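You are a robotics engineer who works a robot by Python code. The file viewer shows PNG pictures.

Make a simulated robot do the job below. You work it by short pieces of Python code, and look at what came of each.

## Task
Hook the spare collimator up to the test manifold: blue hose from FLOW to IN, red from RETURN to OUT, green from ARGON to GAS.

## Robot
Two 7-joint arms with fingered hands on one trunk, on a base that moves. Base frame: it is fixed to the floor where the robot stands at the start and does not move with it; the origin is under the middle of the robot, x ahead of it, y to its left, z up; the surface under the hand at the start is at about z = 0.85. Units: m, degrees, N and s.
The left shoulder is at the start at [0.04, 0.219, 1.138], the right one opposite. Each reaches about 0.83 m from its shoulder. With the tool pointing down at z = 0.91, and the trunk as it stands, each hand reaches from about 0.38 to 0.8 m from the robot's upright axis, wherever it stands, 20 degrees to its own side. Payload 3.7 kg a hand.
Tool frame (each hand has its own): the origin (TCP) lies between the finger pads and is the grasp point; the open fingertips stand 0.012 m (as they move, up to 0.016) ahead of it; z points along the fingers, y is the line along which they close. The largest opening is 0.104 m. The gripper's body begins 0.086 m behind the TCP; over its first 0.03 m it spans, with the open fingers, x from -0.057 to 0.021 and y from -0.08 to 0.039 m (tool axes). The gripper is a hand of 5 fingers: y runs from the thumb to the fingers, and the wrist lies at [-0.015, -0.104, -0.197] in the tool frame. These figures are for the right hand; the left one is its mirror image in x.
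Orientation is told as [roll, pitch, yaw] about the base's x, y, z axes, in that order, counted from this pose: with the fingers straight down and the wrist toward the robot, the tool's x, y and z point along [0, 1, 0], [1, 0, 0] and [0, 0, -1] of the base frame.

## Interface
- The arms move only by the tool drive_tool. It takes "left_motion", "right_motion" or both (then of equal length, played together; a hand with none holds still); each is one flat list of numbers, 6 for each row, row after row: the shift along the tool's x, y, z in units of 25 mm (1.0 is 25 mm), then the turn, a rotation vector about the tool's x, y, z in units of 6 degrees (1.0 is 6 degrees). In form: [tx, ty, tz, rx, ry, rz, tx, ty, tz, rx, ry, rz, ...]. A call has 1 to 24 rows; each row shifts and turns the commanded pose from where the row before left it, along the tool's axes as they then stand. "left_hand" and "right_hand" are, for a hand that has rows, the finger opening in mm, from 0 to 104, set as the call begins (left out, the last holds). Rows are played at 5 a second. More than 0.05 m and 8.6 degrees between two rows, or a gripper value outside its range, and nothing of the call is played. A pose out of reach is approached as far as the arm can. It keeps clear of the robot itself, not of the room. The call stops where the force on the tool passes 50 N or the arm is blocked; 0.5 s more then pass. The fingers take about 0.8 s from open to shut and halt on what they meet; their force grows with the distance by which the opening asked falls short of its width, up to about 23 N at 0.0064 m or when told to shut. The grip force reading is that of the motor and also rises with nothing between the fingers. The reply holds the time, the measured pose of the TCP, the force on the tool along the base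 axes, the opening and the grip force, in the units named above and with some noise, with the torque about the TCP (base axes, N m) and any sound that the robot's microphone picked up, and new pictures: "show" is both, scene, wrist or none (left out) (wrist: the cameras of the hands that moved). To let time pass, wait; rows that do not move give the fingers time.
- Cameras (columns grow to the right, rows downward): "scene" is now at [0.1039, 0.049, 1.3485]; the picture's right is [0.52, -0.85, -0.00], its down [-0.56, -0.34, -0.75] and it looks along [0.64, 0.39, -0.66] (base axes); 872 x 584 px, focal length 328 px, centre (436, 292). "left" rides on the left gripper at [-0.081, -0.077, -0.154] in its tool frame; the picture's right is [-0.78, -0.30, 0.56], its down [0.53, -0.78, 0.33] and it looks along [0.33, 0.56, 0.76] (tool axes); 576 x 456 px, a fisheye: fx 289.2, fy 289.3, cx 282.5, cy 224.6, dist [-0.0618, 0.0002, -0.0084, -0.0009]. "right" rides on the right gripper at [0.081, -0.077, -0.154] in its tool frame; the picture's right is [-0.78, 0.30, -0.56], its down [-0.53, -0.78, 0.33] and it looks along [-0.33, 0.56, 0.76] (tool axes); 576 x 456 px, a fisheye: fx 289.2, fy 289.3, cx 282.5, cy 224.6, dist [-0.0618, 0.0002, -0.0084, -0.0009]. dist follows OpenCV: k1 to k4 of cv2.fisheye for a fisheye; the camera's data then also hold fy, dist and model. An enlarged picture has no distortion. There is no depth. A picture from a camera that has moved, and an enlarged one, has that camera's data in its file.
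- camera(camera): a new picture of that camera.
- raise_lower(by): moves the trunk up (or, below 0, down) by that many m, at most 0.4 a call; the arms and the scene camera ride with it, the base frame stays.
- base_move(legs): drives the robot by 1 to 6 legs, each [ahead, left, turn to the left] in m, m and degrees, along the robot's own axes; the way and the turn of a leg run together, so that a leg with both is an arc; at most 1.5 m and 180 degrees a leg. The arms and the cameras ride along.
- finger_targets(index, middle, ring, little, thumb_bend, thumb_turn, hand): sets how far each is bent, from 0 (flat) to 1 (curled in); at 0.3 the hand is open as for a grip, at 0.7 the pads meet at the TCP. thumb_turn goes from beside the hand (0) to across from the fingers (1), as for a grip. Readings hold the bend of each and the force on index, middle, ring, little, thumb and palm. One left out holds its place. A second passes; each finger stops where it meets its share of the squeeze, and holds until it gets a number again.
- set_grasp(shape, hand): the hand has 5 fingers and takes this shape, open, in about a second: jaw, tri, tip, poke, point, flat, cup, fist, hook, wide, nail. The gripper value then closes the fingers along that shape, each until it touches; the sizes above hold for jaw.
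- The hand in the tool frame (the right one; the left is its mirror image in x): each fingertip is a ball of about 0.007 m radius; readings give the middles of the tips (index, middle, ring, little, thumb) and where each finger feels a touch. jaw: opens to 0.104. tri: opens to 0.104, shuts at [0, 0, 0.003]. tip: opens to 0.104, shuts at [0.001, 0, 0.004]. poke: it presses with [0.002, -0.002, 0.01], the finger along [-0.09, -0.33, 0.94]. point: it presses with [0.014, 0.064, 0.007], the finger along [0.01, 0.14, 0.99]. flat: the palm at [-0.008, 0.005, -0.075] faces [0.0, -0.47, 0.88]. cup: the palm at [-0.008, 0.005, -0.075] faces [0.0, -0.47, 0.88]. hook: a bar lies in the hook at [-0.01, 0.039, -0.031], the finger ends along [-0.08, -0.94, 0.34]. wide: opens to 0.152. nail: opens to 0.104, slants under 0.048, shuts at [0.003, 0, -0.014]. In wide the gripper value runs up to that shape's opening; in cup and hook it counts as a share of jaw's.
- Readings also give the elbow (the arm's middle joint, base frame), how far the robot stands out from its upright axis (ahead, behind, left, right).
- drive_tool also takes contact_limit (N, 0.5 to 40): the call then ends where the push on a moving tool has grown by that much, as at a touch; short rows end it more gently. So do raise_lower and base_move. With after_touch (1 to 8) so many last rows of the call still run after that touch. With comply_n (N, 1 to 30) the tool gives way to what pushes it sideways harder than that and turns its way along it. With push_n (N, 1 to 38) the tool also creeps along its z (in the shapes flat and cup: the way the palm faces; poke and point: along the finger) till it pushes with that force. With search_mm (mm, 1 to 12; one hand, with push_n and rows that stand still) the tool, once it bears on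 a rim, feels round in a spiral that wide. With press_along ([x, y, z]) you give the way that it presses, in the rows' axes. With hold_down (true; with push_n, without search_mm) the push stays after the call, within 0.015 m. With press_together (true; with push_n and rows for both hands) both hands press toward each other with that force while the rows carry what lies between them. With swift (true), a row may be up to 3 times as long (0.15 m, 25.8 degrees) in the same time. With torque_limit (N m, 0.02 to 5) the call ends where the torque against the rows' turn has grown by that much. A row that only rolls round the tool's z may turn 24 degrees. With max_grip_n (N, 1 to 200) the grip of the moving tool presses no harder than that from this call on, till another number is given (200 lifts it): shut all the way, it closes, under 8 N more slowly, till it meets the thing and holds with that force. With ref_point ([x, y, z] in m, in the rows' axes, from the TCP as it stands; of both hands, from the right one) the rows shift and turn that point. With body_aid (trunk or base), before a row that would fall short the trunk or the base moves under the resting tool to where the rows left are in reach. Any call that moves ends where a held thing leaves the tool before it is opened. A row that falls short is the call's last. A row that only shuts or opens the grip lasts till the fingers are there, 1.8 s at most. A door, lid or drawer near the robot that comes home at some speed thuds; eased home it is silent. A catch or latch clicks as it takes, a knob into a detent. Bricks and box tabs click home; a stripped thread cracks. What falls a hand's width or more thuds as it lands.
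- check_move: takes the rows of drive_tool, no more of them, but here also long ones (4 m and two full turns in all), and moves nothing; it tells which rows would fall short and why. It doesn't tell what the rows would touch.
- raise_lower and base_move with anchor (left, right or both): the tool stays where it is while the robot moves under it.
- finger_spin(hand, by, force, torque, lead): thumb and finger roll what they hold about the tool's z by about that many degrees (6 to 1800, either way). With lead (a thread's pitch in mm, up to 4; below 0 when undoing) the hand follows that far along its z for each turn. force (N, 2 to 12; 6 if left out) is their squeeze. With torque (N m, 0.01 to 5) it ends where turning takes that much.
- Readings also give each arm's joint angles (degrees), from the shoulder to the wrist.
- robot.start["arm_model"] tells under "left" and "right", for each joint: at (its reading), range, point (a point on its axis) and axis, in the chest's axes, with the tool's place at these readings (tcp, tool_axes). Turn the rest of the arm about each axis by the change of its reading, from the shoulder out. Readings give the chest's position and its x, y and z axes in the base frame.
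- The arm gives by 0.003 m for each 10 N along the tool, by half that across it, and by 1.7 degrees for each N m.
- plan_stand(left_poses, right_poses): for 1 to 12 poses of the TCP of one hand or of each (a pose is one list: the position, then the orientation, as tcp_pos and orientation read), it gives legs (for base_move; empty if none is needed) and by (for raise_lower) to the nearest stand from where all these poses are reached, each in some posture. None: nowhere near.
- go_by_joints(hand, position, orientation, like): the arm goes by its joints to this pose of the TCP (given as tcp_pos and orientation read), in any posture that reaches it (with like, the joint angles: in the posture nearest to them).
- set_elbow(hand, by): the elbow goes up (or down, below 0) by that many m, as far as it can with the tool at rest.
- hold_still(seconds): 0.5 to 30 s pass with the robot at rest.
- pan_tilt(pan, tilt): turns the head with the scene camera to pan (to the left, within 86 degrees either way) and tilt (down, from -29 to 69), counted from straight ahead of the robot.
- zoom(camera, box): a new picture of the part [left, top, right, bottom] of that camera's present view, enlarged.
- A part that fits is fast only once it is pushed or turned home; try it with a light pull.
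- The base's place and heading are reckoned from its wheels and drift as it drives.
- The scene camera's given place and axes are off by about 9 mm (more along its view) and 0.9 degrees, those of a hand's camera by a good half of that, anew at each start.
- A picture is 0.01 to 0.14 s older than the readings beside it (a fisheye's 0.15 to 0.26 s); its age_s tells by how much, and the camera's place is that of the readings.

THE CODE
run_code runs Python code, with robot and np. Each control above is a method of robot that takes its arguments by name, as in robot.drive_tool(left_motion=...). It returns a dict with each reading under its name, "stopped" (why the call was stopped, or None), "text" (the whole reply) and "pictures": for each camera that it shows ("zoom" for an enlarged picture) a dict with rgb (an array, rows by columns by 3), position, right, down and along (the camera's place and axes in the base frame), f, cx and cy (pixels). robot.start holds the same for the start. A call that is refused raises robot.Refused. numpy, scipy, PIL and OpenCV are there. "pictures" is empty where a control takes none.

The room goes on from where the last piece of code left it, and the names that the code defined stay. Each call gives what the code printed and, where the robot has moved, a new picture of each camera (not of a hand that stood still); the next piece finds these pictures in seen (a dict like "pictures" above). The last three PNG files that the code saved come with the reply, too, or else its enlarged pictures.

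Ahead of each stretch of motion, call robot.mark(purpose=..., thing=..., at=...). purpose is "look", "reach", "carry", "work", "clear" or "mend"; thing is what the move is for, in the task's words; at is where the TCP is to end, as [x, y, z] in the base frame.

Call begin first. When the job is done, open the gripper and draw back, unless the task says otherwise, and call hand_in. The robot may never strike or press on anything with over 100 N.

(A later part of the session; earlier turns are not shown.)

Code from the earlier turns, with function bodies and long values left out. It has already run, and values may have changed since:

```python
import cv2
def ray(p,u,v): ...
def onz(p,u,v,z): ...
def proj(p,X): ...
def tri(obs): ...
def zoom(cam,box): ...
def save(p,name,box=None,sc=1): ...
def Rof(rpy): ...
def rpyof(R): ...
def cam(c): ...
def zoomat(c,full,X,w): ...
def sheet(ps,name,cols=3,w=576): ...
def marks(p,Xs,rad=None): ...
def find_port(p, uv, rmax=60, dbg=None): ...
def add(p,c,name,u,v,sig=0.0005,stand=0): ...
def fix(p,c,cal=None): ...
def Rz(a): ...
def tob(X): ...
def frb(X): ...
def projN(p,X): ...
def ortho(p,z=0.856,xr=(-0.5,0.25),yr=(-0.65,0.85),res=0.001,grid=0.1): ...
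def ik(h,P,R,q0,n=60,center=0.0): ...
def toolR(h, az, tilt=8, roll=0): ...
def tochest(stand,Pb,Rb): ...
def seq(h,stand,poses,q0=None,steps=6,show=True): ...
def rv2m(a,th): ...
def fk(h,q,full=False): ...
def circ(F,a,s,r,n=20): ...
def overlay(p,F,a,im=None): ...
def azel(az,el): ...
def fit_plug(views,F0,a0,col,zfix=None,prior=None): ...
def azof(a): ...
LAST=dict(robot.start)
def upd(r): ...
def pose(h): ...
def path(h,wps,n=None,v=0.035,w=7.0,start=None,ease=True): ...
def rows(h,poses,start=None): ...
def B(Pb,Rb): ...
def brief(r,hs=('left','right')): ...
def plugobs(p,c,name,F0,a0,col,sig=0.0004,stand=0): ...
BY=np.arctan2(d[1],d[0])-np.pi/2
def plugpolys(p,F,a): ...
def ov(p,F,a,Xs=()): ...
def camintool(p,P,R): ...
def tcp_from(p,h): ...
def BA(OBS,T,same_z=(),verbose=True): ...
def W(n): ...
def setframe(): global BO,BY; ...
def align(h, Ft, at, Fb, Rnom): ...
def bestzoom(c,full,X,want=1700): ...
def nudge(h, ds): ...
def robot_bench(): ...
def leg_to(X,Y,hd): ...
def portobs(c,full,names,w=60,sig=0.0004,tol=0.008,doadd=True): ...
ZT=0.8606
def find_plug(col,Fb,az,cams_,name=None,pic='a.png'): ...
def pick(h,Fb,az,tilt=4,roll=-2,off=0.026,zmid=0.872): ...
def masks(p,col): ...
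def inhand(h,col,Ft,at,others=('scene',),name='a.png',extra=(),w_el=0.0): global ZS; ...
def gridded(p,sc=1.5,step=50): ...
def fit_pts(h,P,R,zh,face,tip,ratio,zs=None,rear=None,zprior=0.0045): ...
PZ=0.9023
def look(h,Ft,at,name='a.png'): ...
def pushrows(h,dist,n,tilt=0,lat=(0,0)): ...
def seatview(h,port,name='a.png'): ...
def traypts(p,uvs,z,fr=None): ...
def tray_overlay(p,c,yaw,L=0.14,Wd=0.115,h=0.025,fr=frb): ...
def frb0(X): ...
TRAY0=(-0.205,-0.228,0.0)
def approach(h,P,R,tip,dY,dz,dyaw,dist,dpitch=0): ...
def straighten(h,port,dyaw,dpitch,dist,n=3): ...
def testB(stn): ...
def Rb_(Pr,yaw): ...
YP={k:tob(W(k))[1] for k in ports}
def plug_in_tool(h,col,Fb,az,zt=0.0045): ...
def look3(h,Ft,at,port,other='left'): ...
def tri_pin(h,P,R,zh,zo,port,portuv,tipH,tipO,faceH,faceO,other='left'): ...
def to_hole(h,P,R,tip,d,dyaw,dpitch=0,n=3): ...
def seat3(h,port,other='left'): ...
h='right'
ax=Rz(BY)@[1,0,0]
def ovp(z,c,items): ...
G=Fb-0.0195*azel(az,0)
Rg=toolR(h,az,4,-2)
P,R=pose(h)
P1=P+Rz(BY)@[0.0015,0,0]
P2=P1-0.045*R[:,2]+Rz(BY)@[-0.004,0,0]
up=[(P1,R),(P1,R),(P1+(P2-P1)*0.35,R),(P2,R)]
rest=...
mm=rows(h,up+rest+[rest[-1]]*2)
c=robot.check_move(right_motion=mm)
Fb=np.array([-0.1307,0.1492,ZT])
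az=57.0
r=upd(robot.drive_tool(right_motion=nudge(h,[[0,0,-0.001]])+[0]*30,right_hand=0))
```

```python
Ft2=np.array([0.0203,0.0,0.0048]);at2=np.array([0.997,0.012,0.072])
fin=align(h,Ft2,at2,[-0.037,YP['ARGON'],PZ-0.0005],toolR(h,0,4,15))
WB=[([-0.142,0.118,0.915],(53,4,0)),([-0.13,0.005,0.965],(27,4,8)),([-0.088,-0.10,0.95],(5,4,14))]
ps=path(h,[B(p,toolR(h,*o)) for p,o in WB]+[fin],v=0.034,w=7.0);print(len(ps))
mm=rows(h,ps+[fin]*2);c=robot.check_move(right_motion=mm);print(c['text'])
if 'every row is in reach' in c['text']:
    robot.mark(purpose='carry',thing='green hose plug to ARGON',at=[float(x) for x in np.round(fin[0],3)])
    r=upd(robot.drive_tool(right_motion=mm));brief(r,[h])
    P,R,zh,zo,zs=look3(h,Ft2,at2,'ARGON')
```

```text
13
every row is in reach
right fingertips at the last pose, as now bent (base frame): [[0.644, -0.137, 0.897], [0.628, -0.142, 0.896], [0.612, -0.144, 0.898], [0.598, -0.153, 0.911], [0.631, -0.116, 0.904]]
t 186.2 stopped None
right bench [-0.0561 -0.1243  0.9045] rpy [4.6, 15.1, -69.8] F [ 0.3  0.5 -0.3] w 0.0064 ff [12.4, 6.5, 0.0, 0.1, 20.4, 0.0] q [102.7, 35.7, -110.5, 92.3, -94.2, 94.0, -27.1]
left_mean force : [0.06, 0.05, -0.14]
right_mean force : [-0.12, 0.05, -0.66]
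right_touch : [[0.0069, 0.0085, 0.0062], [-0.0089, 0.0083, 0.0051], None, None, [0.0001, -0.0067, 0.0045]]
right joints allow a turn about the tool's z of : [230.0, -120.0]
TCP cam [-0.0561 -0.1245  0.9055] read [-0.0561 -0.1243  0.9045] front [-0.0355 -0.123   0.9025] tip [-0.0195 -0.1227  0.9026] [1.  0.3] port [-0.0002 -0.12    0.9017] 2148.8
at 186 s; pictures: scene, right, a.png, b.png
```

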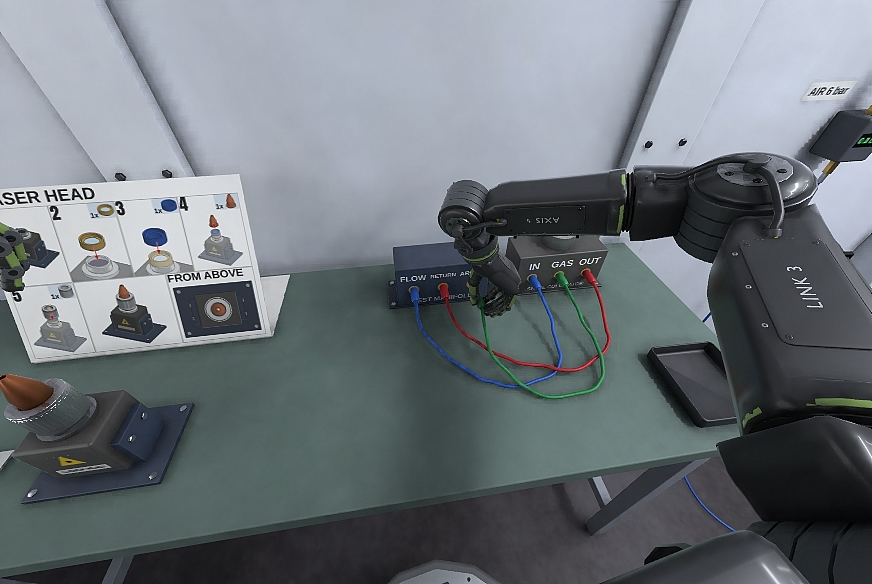

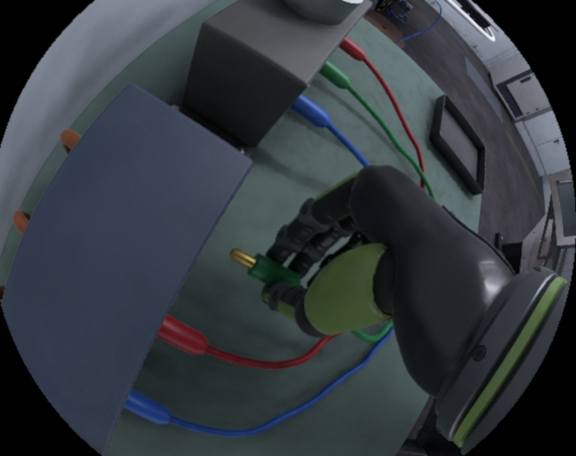

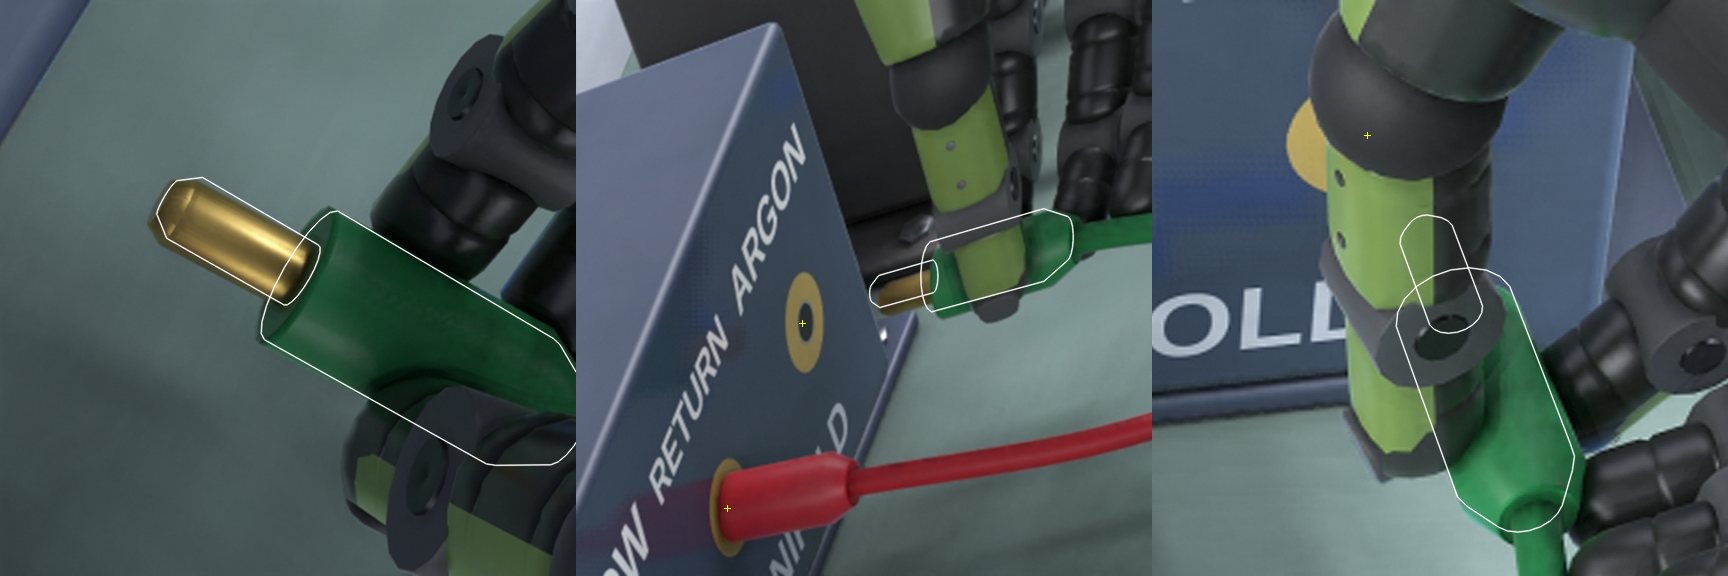

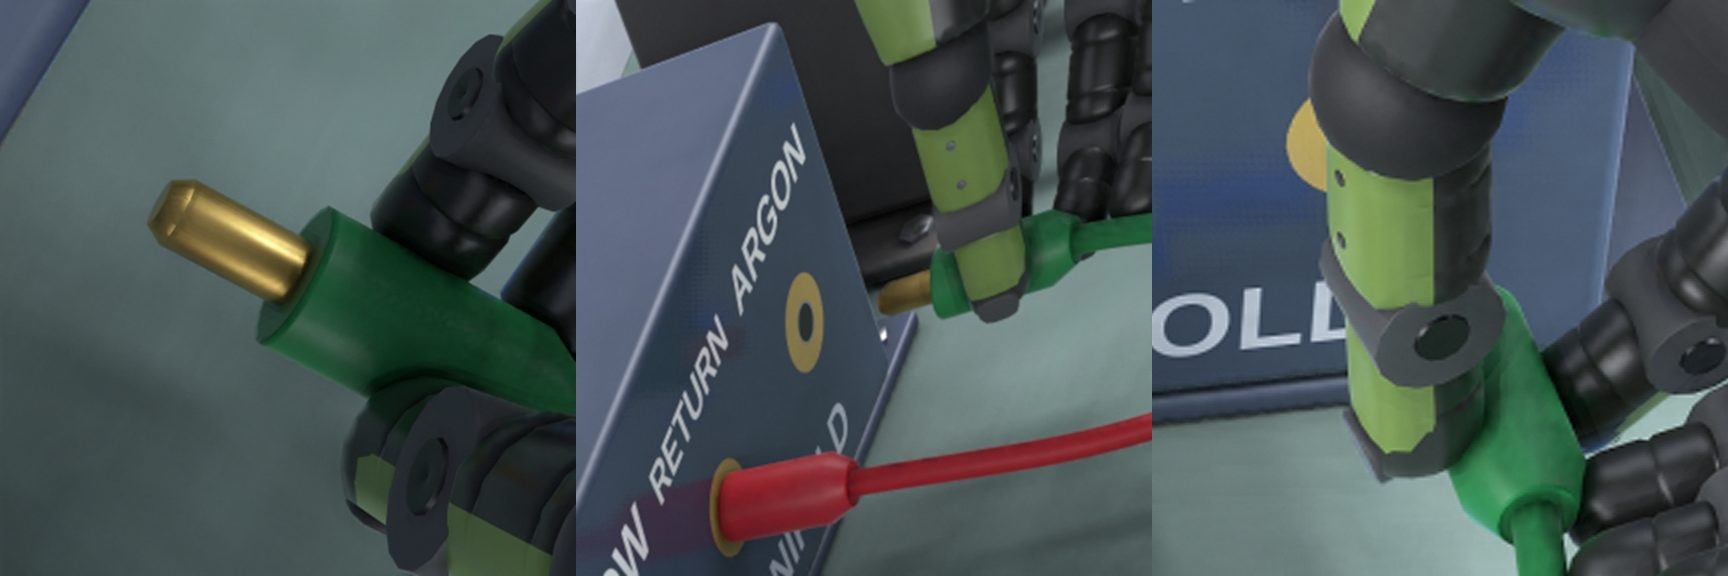

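```python
Xt,Xf,a=tri_pin(h,P,R,zh,zo,'ARGON',(229,323),(172,207),(307,299),(296,273),(362,286))
print(tob(W('ARGON')),tob(W('RETURN')))
def handcheck(F,a,ks,c,w=330):
    HC=cam(h);z=zoomat(h,fix(HC,h),c,w);q=fix(z,h);im=overlay(q,F,a)
    for k in ks: im=overlay(dict(q,rgb=im),W(k)-0.0005*ax,ax)
    save(cv2.resize(im,None,fx=2,fy=2,interpolation=cv2.INTER_CUBIC),'a.png')
handcheck(Xf,a,['RETURN','FLOW','IN'],W('ARGON')+Rz(BY)@[-0.025,0.03,0],260)
```

```text
tip [-0.0208 -0.1226  0.9005] [0.0001, 0.0001] face [-0.0355 -0.1232  0.8998] [0.0002, 0.0002] len 0.0147 [2.6 3. ] tool [0.0202 0.0009 0.0074] [ 0.9991 -0.0264  0.0339]
[-0.0002 -0.12    0.9017] [-0.0001 -0.06    0.9017]
at 186 s; pictures: a.png
```

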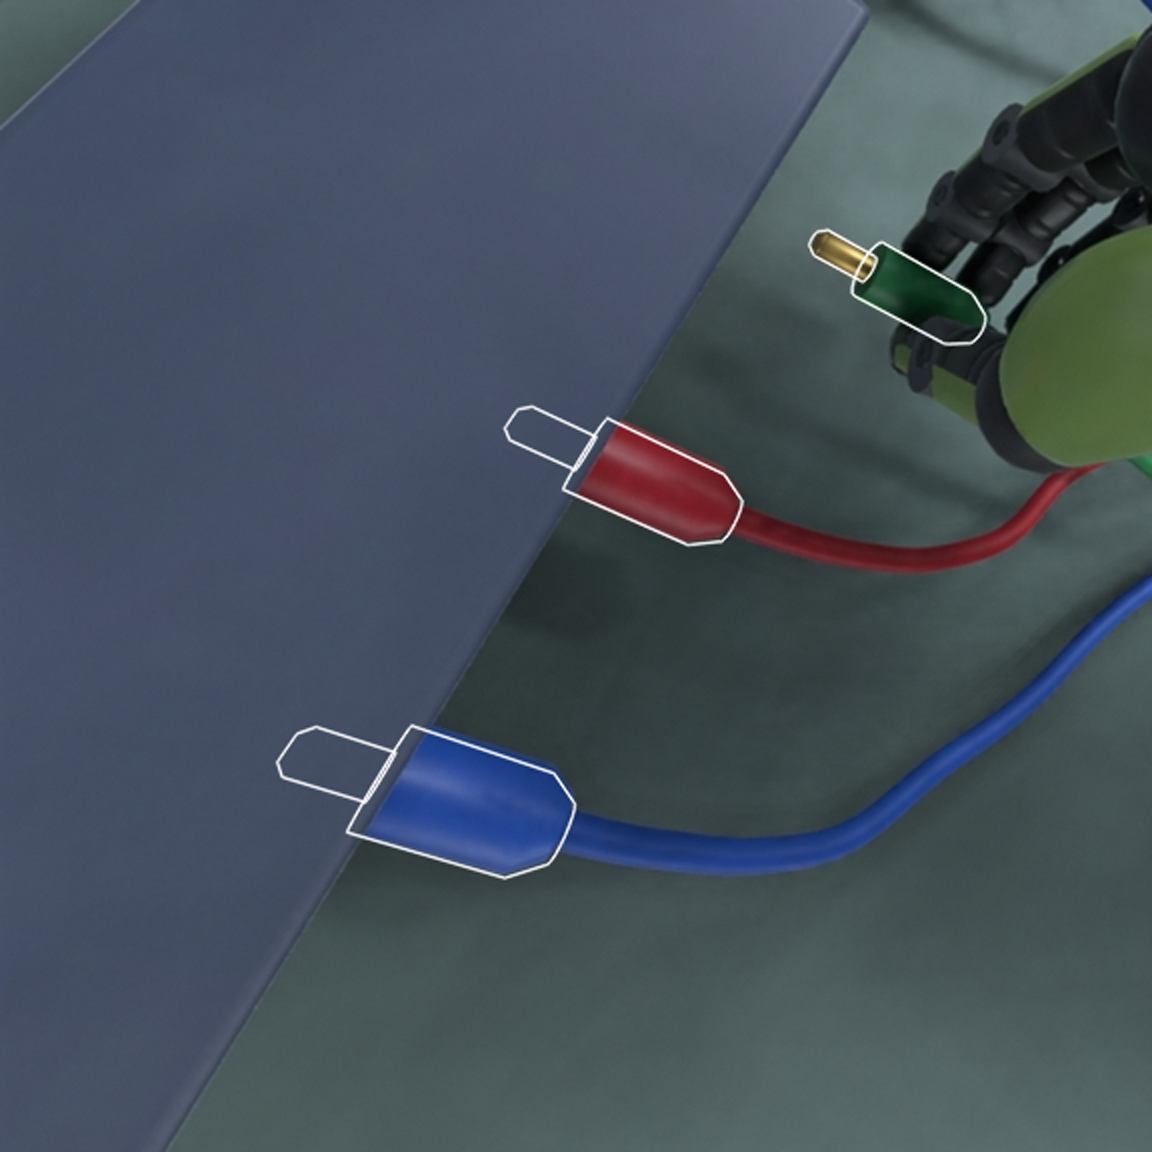

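```python
robot.mark(purpose='work',thing='green plug into ARGON',at=[float(x) for x in np.round(frb([-0.018,YP['ARGON'],0.906]),3)])
Ft2=np.array([0.0203,0.0007,0.007]);at2=np.array([0.998,-0.02,0.06])
r=upd(robot.drive_tool(right_motion=to_hole(h,P,R,Xt,[0.0160,0.0024,0.0013],-3.0,-0.5)));brief(r,[h])
P,R,zh,zo,zs=look3(h,Ft2,at2,'ARGON')
```

```text
t 187.2 stopped None
right bench [-0.0402 -0.1206  0.9065] rpy [3.8, 15.0, -73.2] F [-0.1 -0.2 -0.4] w 0.0064 ff [12.5, 6.4, 0.0, 0.0, 20.5, 0.0] q [101.9, 32.9, -109.9, 86.0, -92.6, 95.0, -27.7]
left_mean force : [0.11, -0.02, 0.2]
right_mean force : [0.05, -0.5, -0.21]
right_touch : [[0.0073, 0.0088, 0.006], [-0.0088, 0.009, 0.005], None, None, [0.0005, -0.0063, 0.0039]]
right joints allow a turn about the tool's z of : [230.0, -120.0]
TCP cam [-0.0407 -0.1211  0.9082] read [-0.0402 -0.1206  0.9065] front [-0.02   -0.1208  0.9026] tip [-0.004  -0.121   0.9027] [-0.5  0.7] port [-0.0002 -0.12    0.9017] 2148.8
at 187 s; pictures: scene, right, a.png, b.png
```

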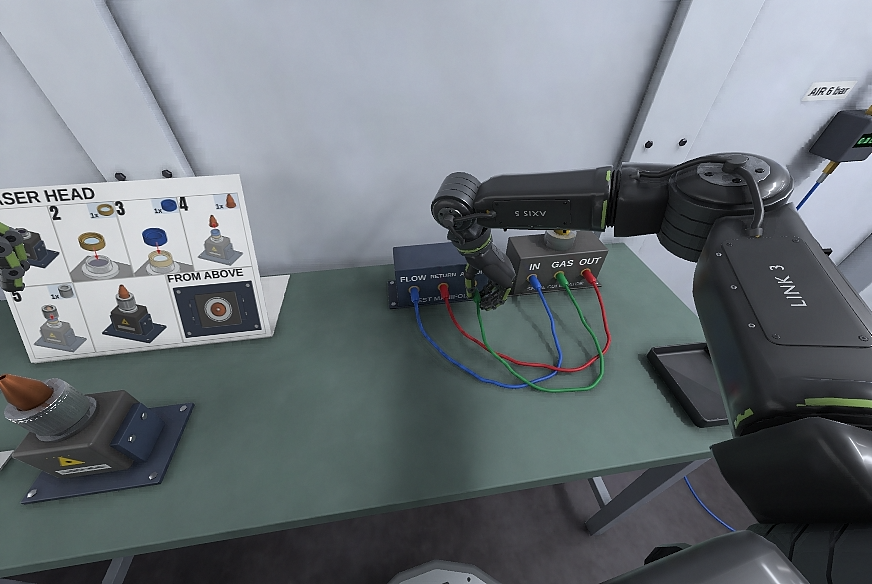

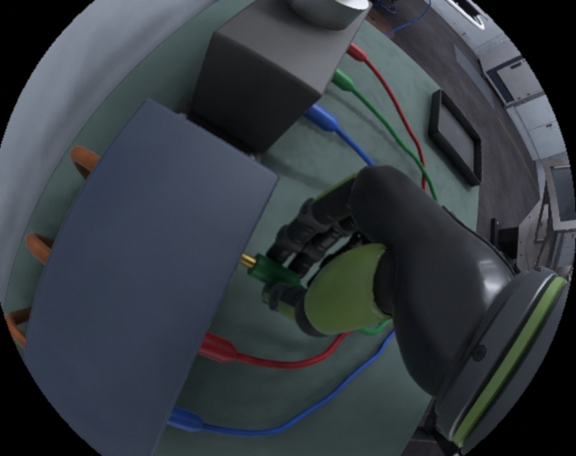

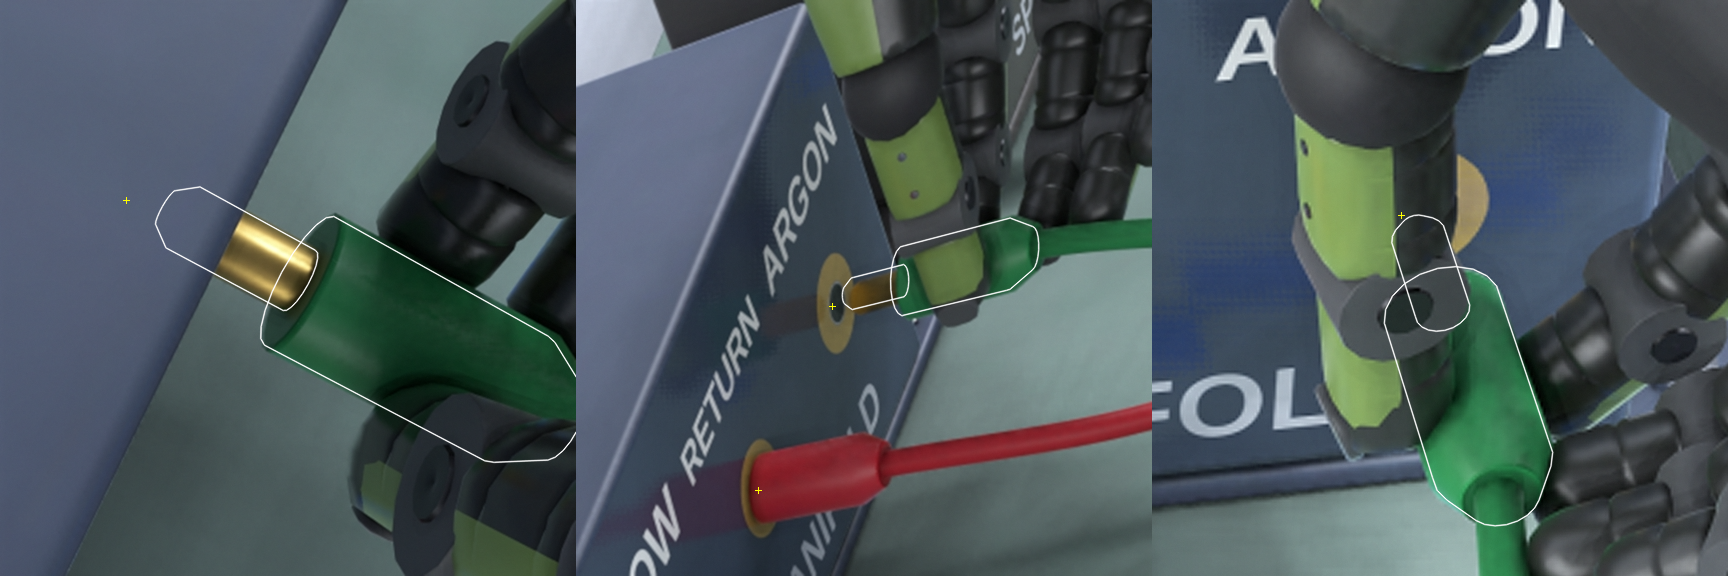

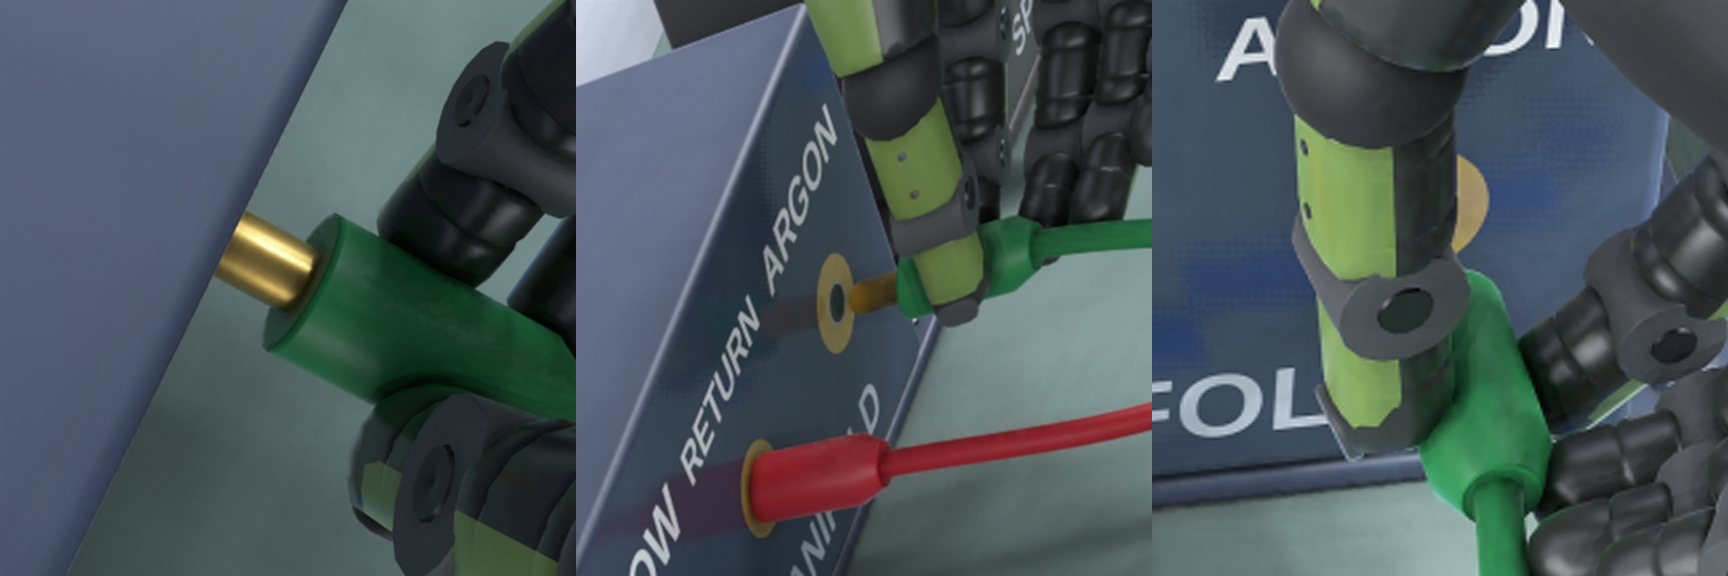

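```python
r=upd(robot.drive_tool(right_motion=nudge(h,[[0.003,0.0005,0.0003]]+[[0.0035,0,0]]*5),contact_limit=7));brief(r,[h]);print(np.round(np.array(r['right_wrist_torque'])@Rz(BY),3))
seat3(h,'ARGON')
```

```text
t 189.2 stopped stopped in row 6 (right hand): the force on the tool changed by as much as was asked; the commanded pose now lies on the row's line, as far along as the tool got
right bench [-0.0234 -0.1203  0.9045] rpy [3.9, 15.0, -73.2] F [-0.9 -1.2  0.4] w 0.006 ff [13.0, 6.6, 0.0, 0.0, 20.3, 0.0] q [101.2, 31.1, -109.8, 81.3, -92.9, 94.7, -30.4]
right_touch : [[0.0074, 0.0088, 0.0057], [-0.0092, 0.0088, 0.0059], None, None, [0.0001, -0.0059, 0.0035]]
right joints allow a turn about the tool's z of : [220.0, -120.0]
stopped in row 6 (right hand) : the force on the tool changed by as much as was asked; the commanded pose now lies on the row's line, as far along as the tool got
[ 0.016 -0.016 -0.04 ]
at 189 s; pictures: scene, right, a.png
```

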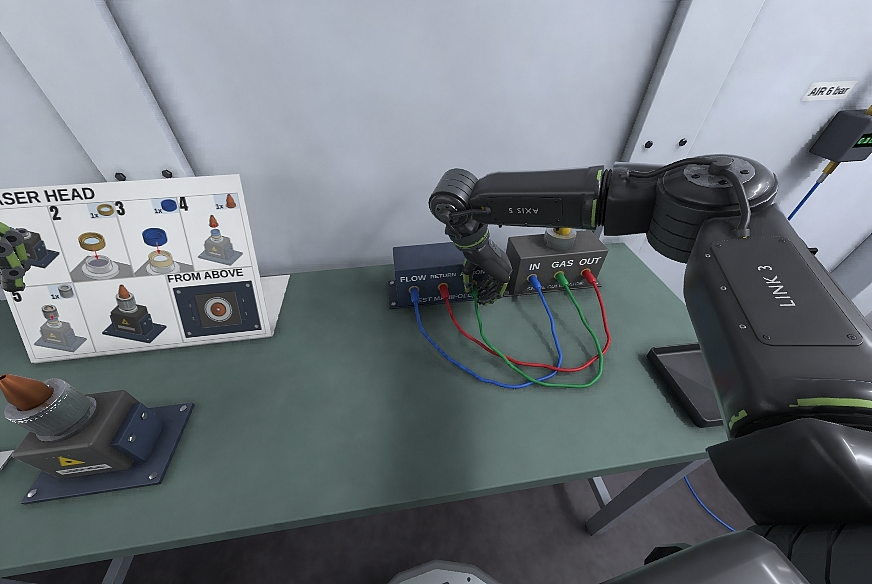

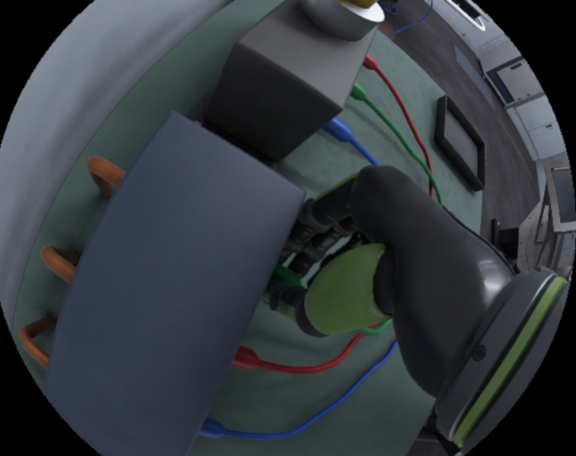

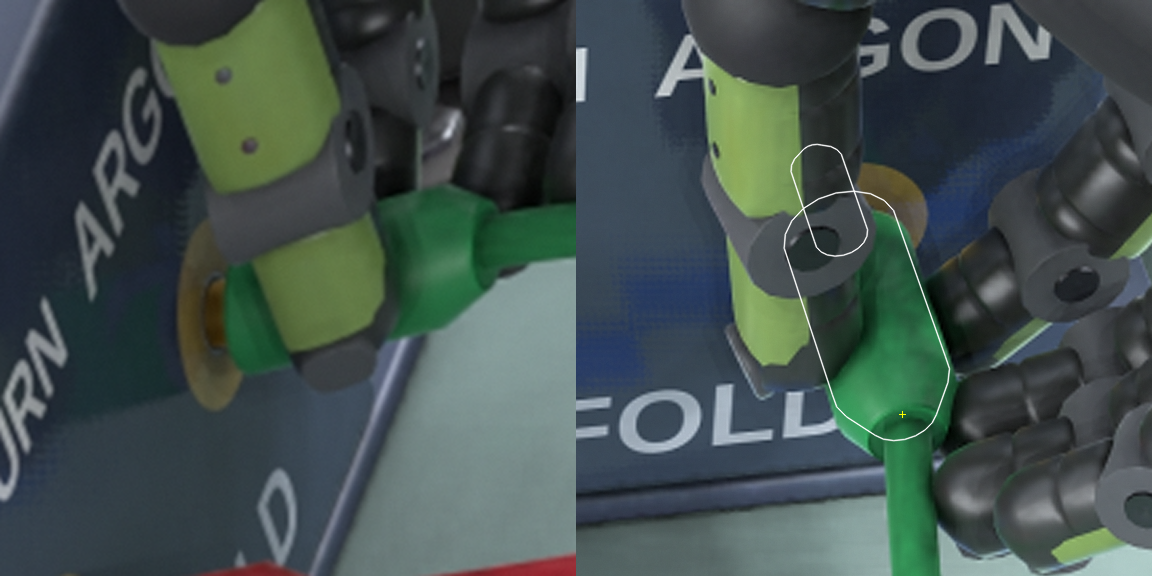

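```python
r=upd(robot.drive_tool(right_motion=pushrows(h,0.016,6,1.0,(0.001,0)),contact_limit=32));brief(r,[h]);print(np.round(np.array(r['right_wrist_torque'])@Rz(BY),3))
seat3(h,'ARGON')
```

```text
t 190.9 stopped None
right bench [-0.0162 -0.1209  0.9062] rpy [4.5, 14.7, -73.3] F [-17.8  -5.    1.7] w 0.0061 ff [14.6, 9.9, 0.1, 0.1, 20.3, 0.0] q [100.5, 29.7, -109.8, 78.2, -93.3, 94.4, -31.9]
left_mean force : [-0.18, -0.37, 0.17]
right_mean force : [-15.79, -9.85, 1.32]
right_touch : [[0.0067, 0.0106, 0.0059], [-0.0112, 0.0101, 0.0052], None, None, [-0.0016, -0.0057, 0.0045]]
right joints allow a turn about the tool's z of : [220.0, -120.0]
heard : snap
[-0.038  0.108 -0.11 ]
at 191 s; pictures: scene, right, a.png
```

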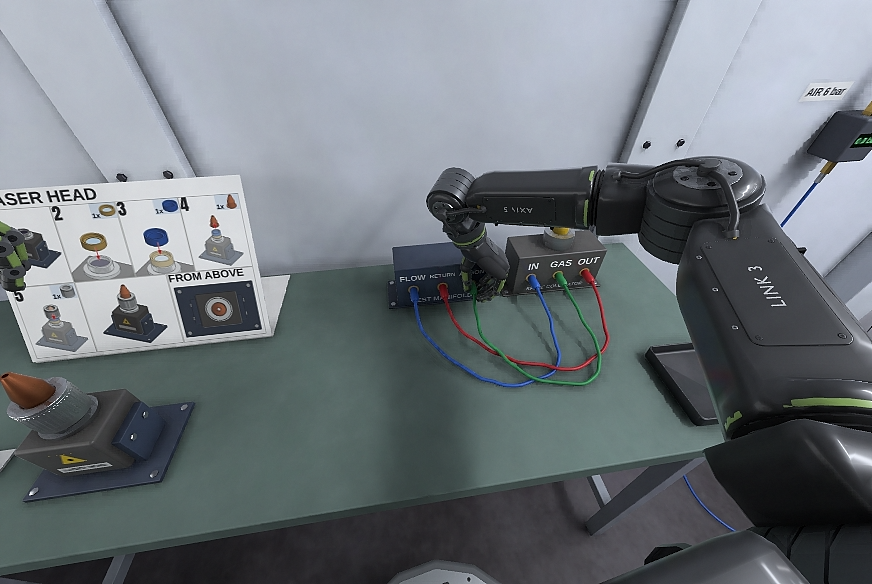

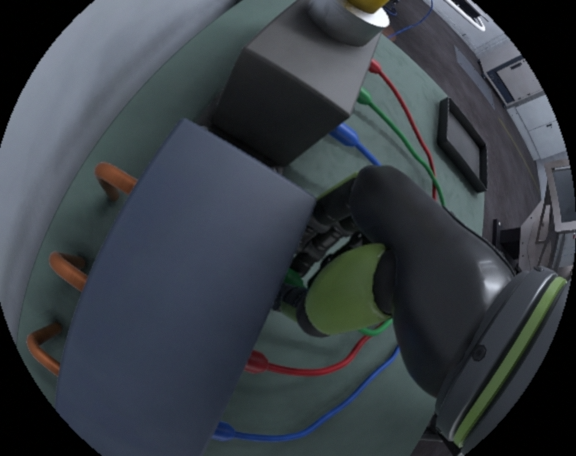

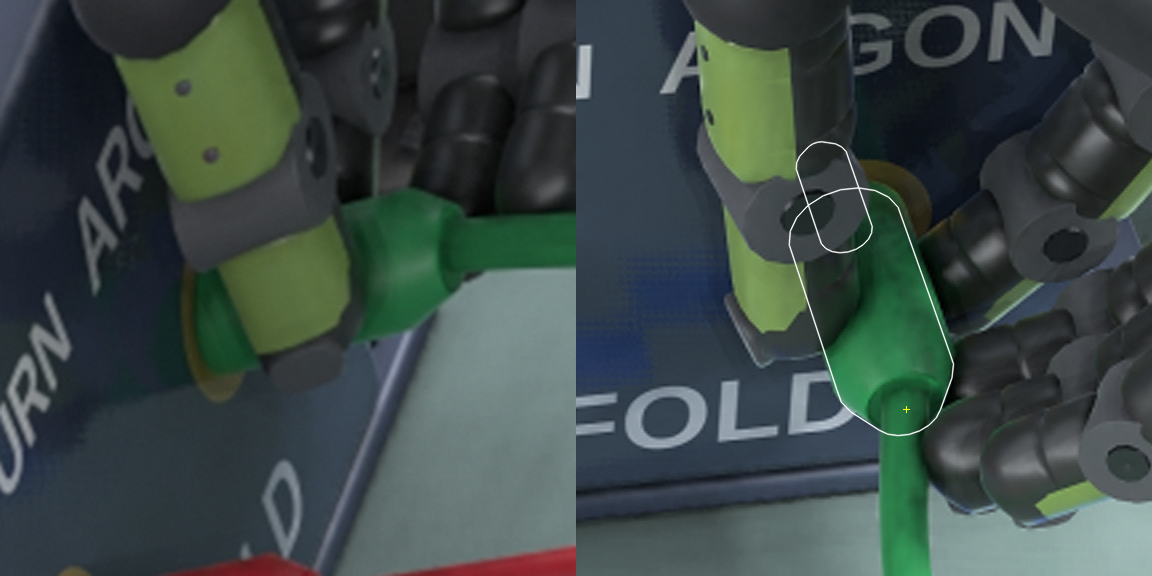

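```python
r=upd(robot.drive_tool(right_motion=nudge(h,[[-0.0032,-0.0005,0]]*4+[[0,0,0]]*2)));brief(r,[h])
seat3(h,'ARGON')
SC=cam('scene');z1=zoom('scene',[400,250,640,410]);q1=fix(z1,'scene')
OC=cam('left');z2=zoomat('left',fix(OC,'left'),frb([-0.15,-0.2,0.87]),130);q2=fix(z2,'left')
sheet([tray_overlay(q1,TRAY0,0,0.138,0.112,0.024),tray_overlay(q2,TRAY0,0,0.138,0.112,0.024)],'b.png',2)
save(cv2.resize(ortho(fix(SC,'scene'),0.86,(-0.4,0.1),(-0.6,0.15),0.0006,0.05),None,fx=1,fy=1),'c.png')
```

```text
t 192.2 stopped None
right bench [-0.0194 -0.1202  0.9064] rpy [5.3, 15.1, -72.8] F [ 4.8 -1.3 -0.4] w 0.0059 ff [12.9, 6.1, 0.0, 0.0, 19.9, 0.1] q [101.2, 31.4, -109.7, 81.8, -94.0, 94.1, -29.7]
left_mean force : [-0.26, 0.13, -0.37]
right_mean force : [3.87, 0.01, -0.11]
right_touch : [[0.0062, 0.0089, 0.0056], [-0.0091, 0.0089, 0.0047], None, None, [-0.0001, -0.0052, 0.004]]
right joints allow a turn about the tool's z of : [220.0, -120.0]
at 192 s; pictures: scene, a.png, b.png, c.png
```

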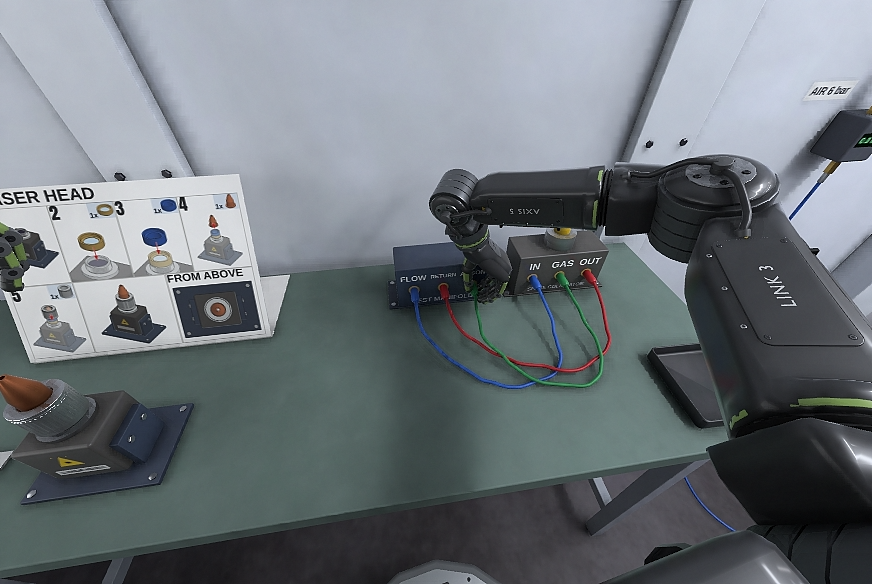

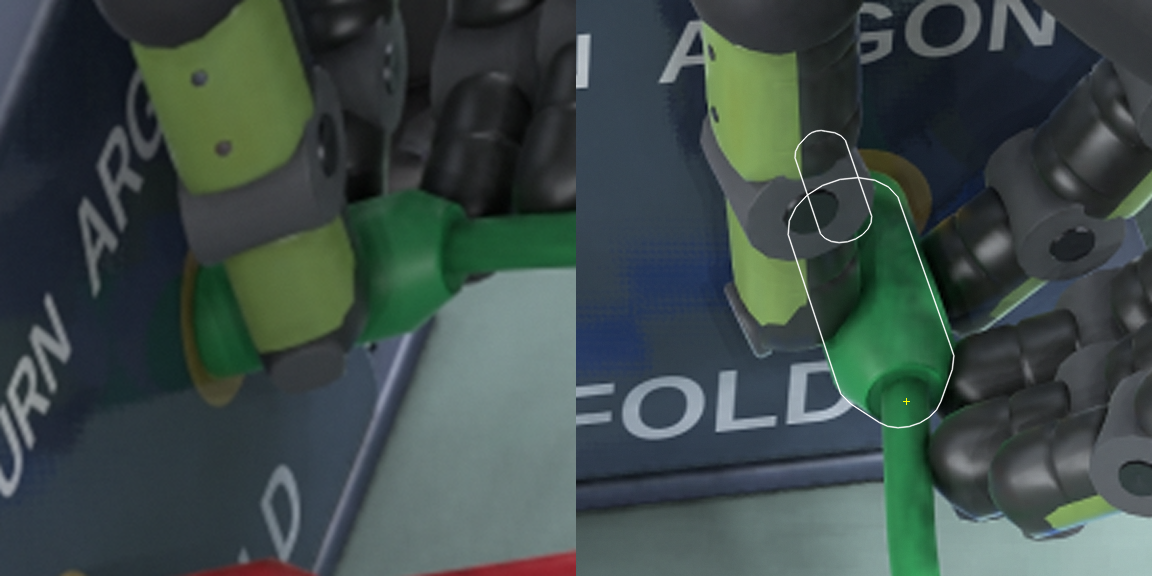

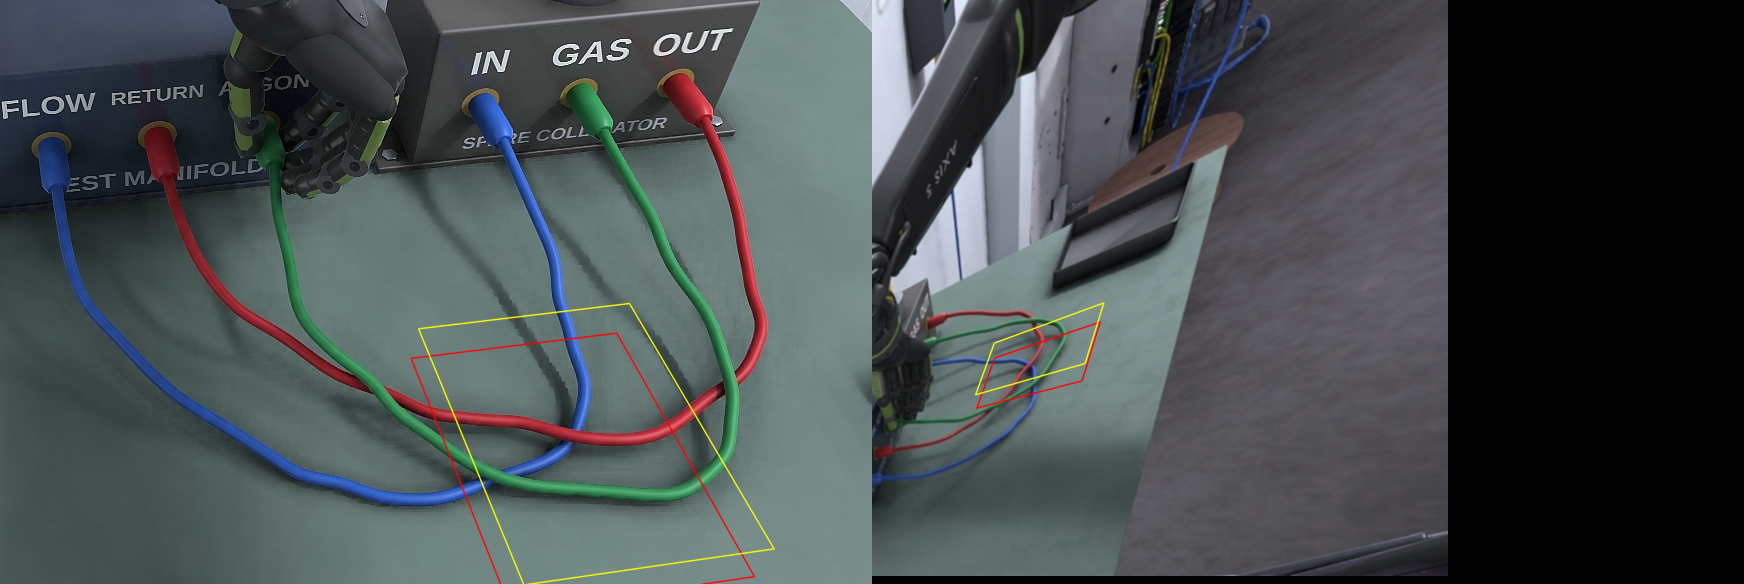

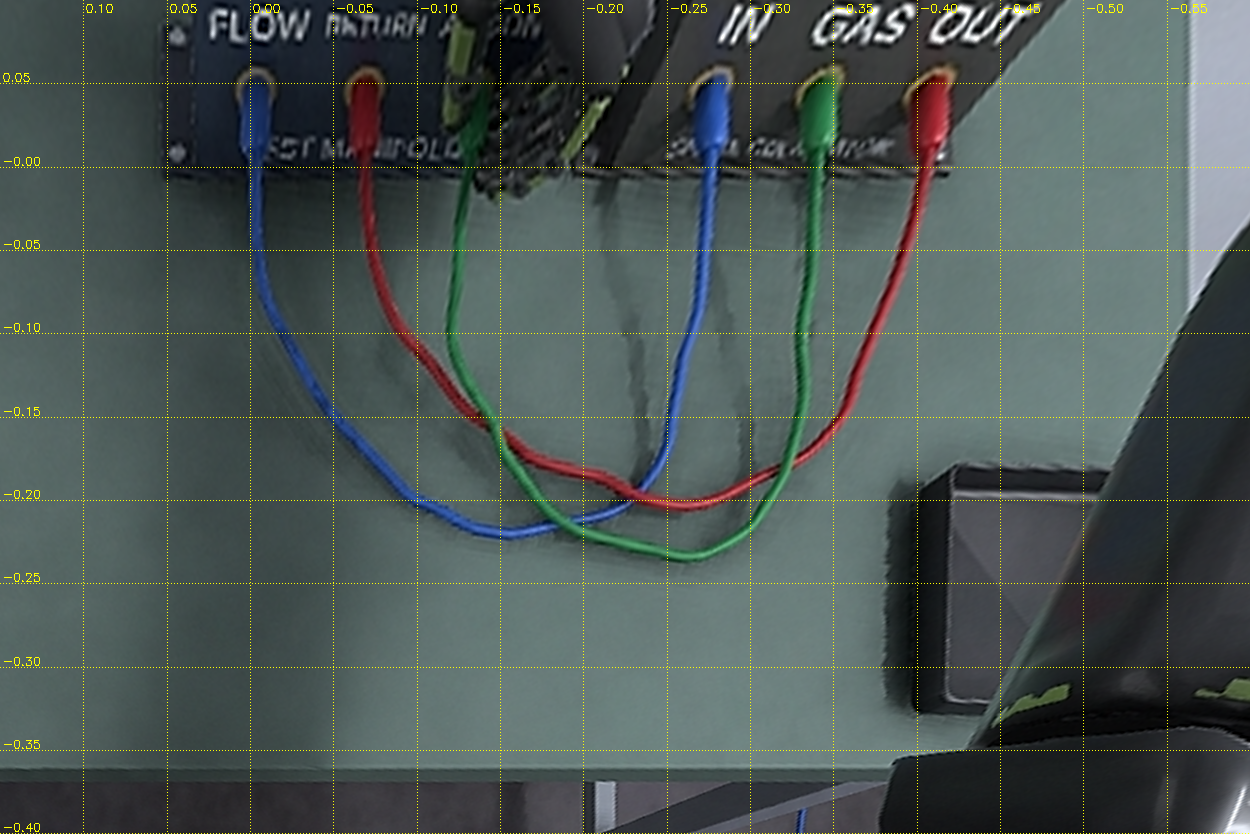

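```python
def mask(im,col):
    r_,g_,b_=[im[...,i].astype(int) for i in range(3)]
    if col=='blue': return (b_>r_+55)&(b_>g_+35)
    if col=='red': return (r_>g_+55)&(r_>b_+45)
    if col=='green': return (g_>r_+45)&(g_>b_+22)
OC=cam('left');z2=zoomat('left',fix(OC,'left'),frb([-0.14,-0.2,0.875]),80);q2=fix(z2,'left')
SC=cam('scene');z1=zoom('scene',[400,250,640,410]);q1=fix(z1,'scene')
from scipy.ndimage import distance_transform_edt as edt
def hose3d(qs,col,xr=(-0.26,-0.04),yr=(-0.4,0.02)):
    G=np.stack(np.meshgrid(np.arange(*xr,0.002),np.arange(*yr,0.002),np.arange(0.855,1.0,0.002),indexing='ij'),-1).reshape(-1,3);sc=np.ones(len(G))*9
    for q in qs:
        D=edt(mask(q['rgb'],col));uv=projN(q,frb(G));u=np.round(uv[:,0]-.5).astype(int);v=np.round(uv[:,1]-.5).astype(int)
        ok=(u>=0)&(v>=0)&(u<D.shape[1])&(v<D.shape[0]);s=np.zeros(len(G));s[ok]=D[v[ok],u[ok]];sc=np.minimum(sc,s)
    return G[sc>1.2]
Hb=hose3d([q1,q2],'blue')
for x in np.arange(-0.08,-0.23,-0.02):
    for lo,hi in ((-0.28,-0.17),(-0.17,0.02)):
        s=Hb[(abs(Hb[:,0]-x)<0.003)&(Hb[:,1]>lo)&(Hb[:,1]<=hi)]
        print(round(x,2),np.round(np.median(s,0),3) if len(s) else None,len(s),end='   ')
    print()
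z3=zoomat('left',fix(OC,'left'),frb([-0.26,-0.46,0.865]),60);q3=fix(z3,'left')
HC=cam('right');z4=zoomat('right',fix(HC,'right'),frb([-0.26,-0.46,0.865]),120);q4=fix(z4,'right')
TR=(-0.259,-0.458)
sheet([q2['rgb'],tray_overlay(q3,TR,-1,0.138,0.112,0.024),tray_overlay(q4,TR,-1,0.138,0.112,0.024)],'a.png',3)
print(robot_bench() if callable(robot_bench) else robot_bench, LAST['chest'] if 'chest' in LAST else [k for k in LAST if 'chest' in k])
print([(j['range']) for j in robot.start['arm_model']['right']['joints']] if 'joints' in robot.start['arm_model']['right'] else robot.start['arm_model']['right'])
```

```text
-0.08 [-0.08  -0.252  0.891] 35   -0.08 [-0.08  -0.002  0.895] 9   
-0.1 [-0.1   -0.254  0.886] 34   -0.1 [-0.1   -0.008  0.885] 26   
-0.12 [-0.12  -0.252  0.879] 31   -0.12 [-0.12  -0.022  0.875] 40   
-0.14 [-0.14  -0.25   0.871] 31   -0.14 [-0.14  -0.038  0.869] 38   
-0.16 [-0.16  -0.248  0.867] 29   -0.16 [-0.16  -0.058  0.861] 67   
-0.18 [-0.18  -0.244  0.863] 26   -0.18 [-0.18  -0.08   0.859] 46   
-0.2 None 0   -0.2 [-0.2   -0.1    0.859] 58   
-0.22 [-0.218 -0.172  0.859] 9   -0.22 [-0.22  -0.144  0.863] 292   
(np.float64(-0.5989486515560061), np.float64(0.024030623188805722), np.float64(7.677517575418314)) ['chest position', 'chest axes']
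{'at': [112.47, 36.85, -77.53, 84.21, -101.97, 92.28, -134.15], 'range': [[-66.0, 170.0], [-23.0, 147.0], [-147.0, 147.0], [2.0, 144.0], [-164.0, 164.0], [-115.0, 115.0], [-172.0, 172.0]], 'point': [[0.037, -0.1508, 0.0007], [0.037, -0.2193, 0.0007], [0.1073, -0.2764, 0.0299], [0.2804, -0.394, 0.1067], [0.3438, -0.3403, 0.1545], [0.4493, -0.1976, 0.2448], [0.4826, -0.1976, 0.201]], 'axis': [[0.0, -1.0, -0.0002], [0.3846, 0.0002, -0.9231], [0.7386, -0.5998, 0.3076], [-0.4951, -0.1729, 0.8515], [0.5297, 0.7168, 0.4535], [-0.571, 0.6967, -0.4342], [0.6056, 0.0005, -0.7957]], 'slides': [False, False, False, False, False, False, False], 'tcp': [0.5547, -0.1825, 0.0481], 'tool_axes': [[-0.0002, 1.0, 0.0005], [1.0, 0.0002, 0.0048], [0.0048, 0.0005, -1.0]]}
at 192 s; pictures: a.png
```

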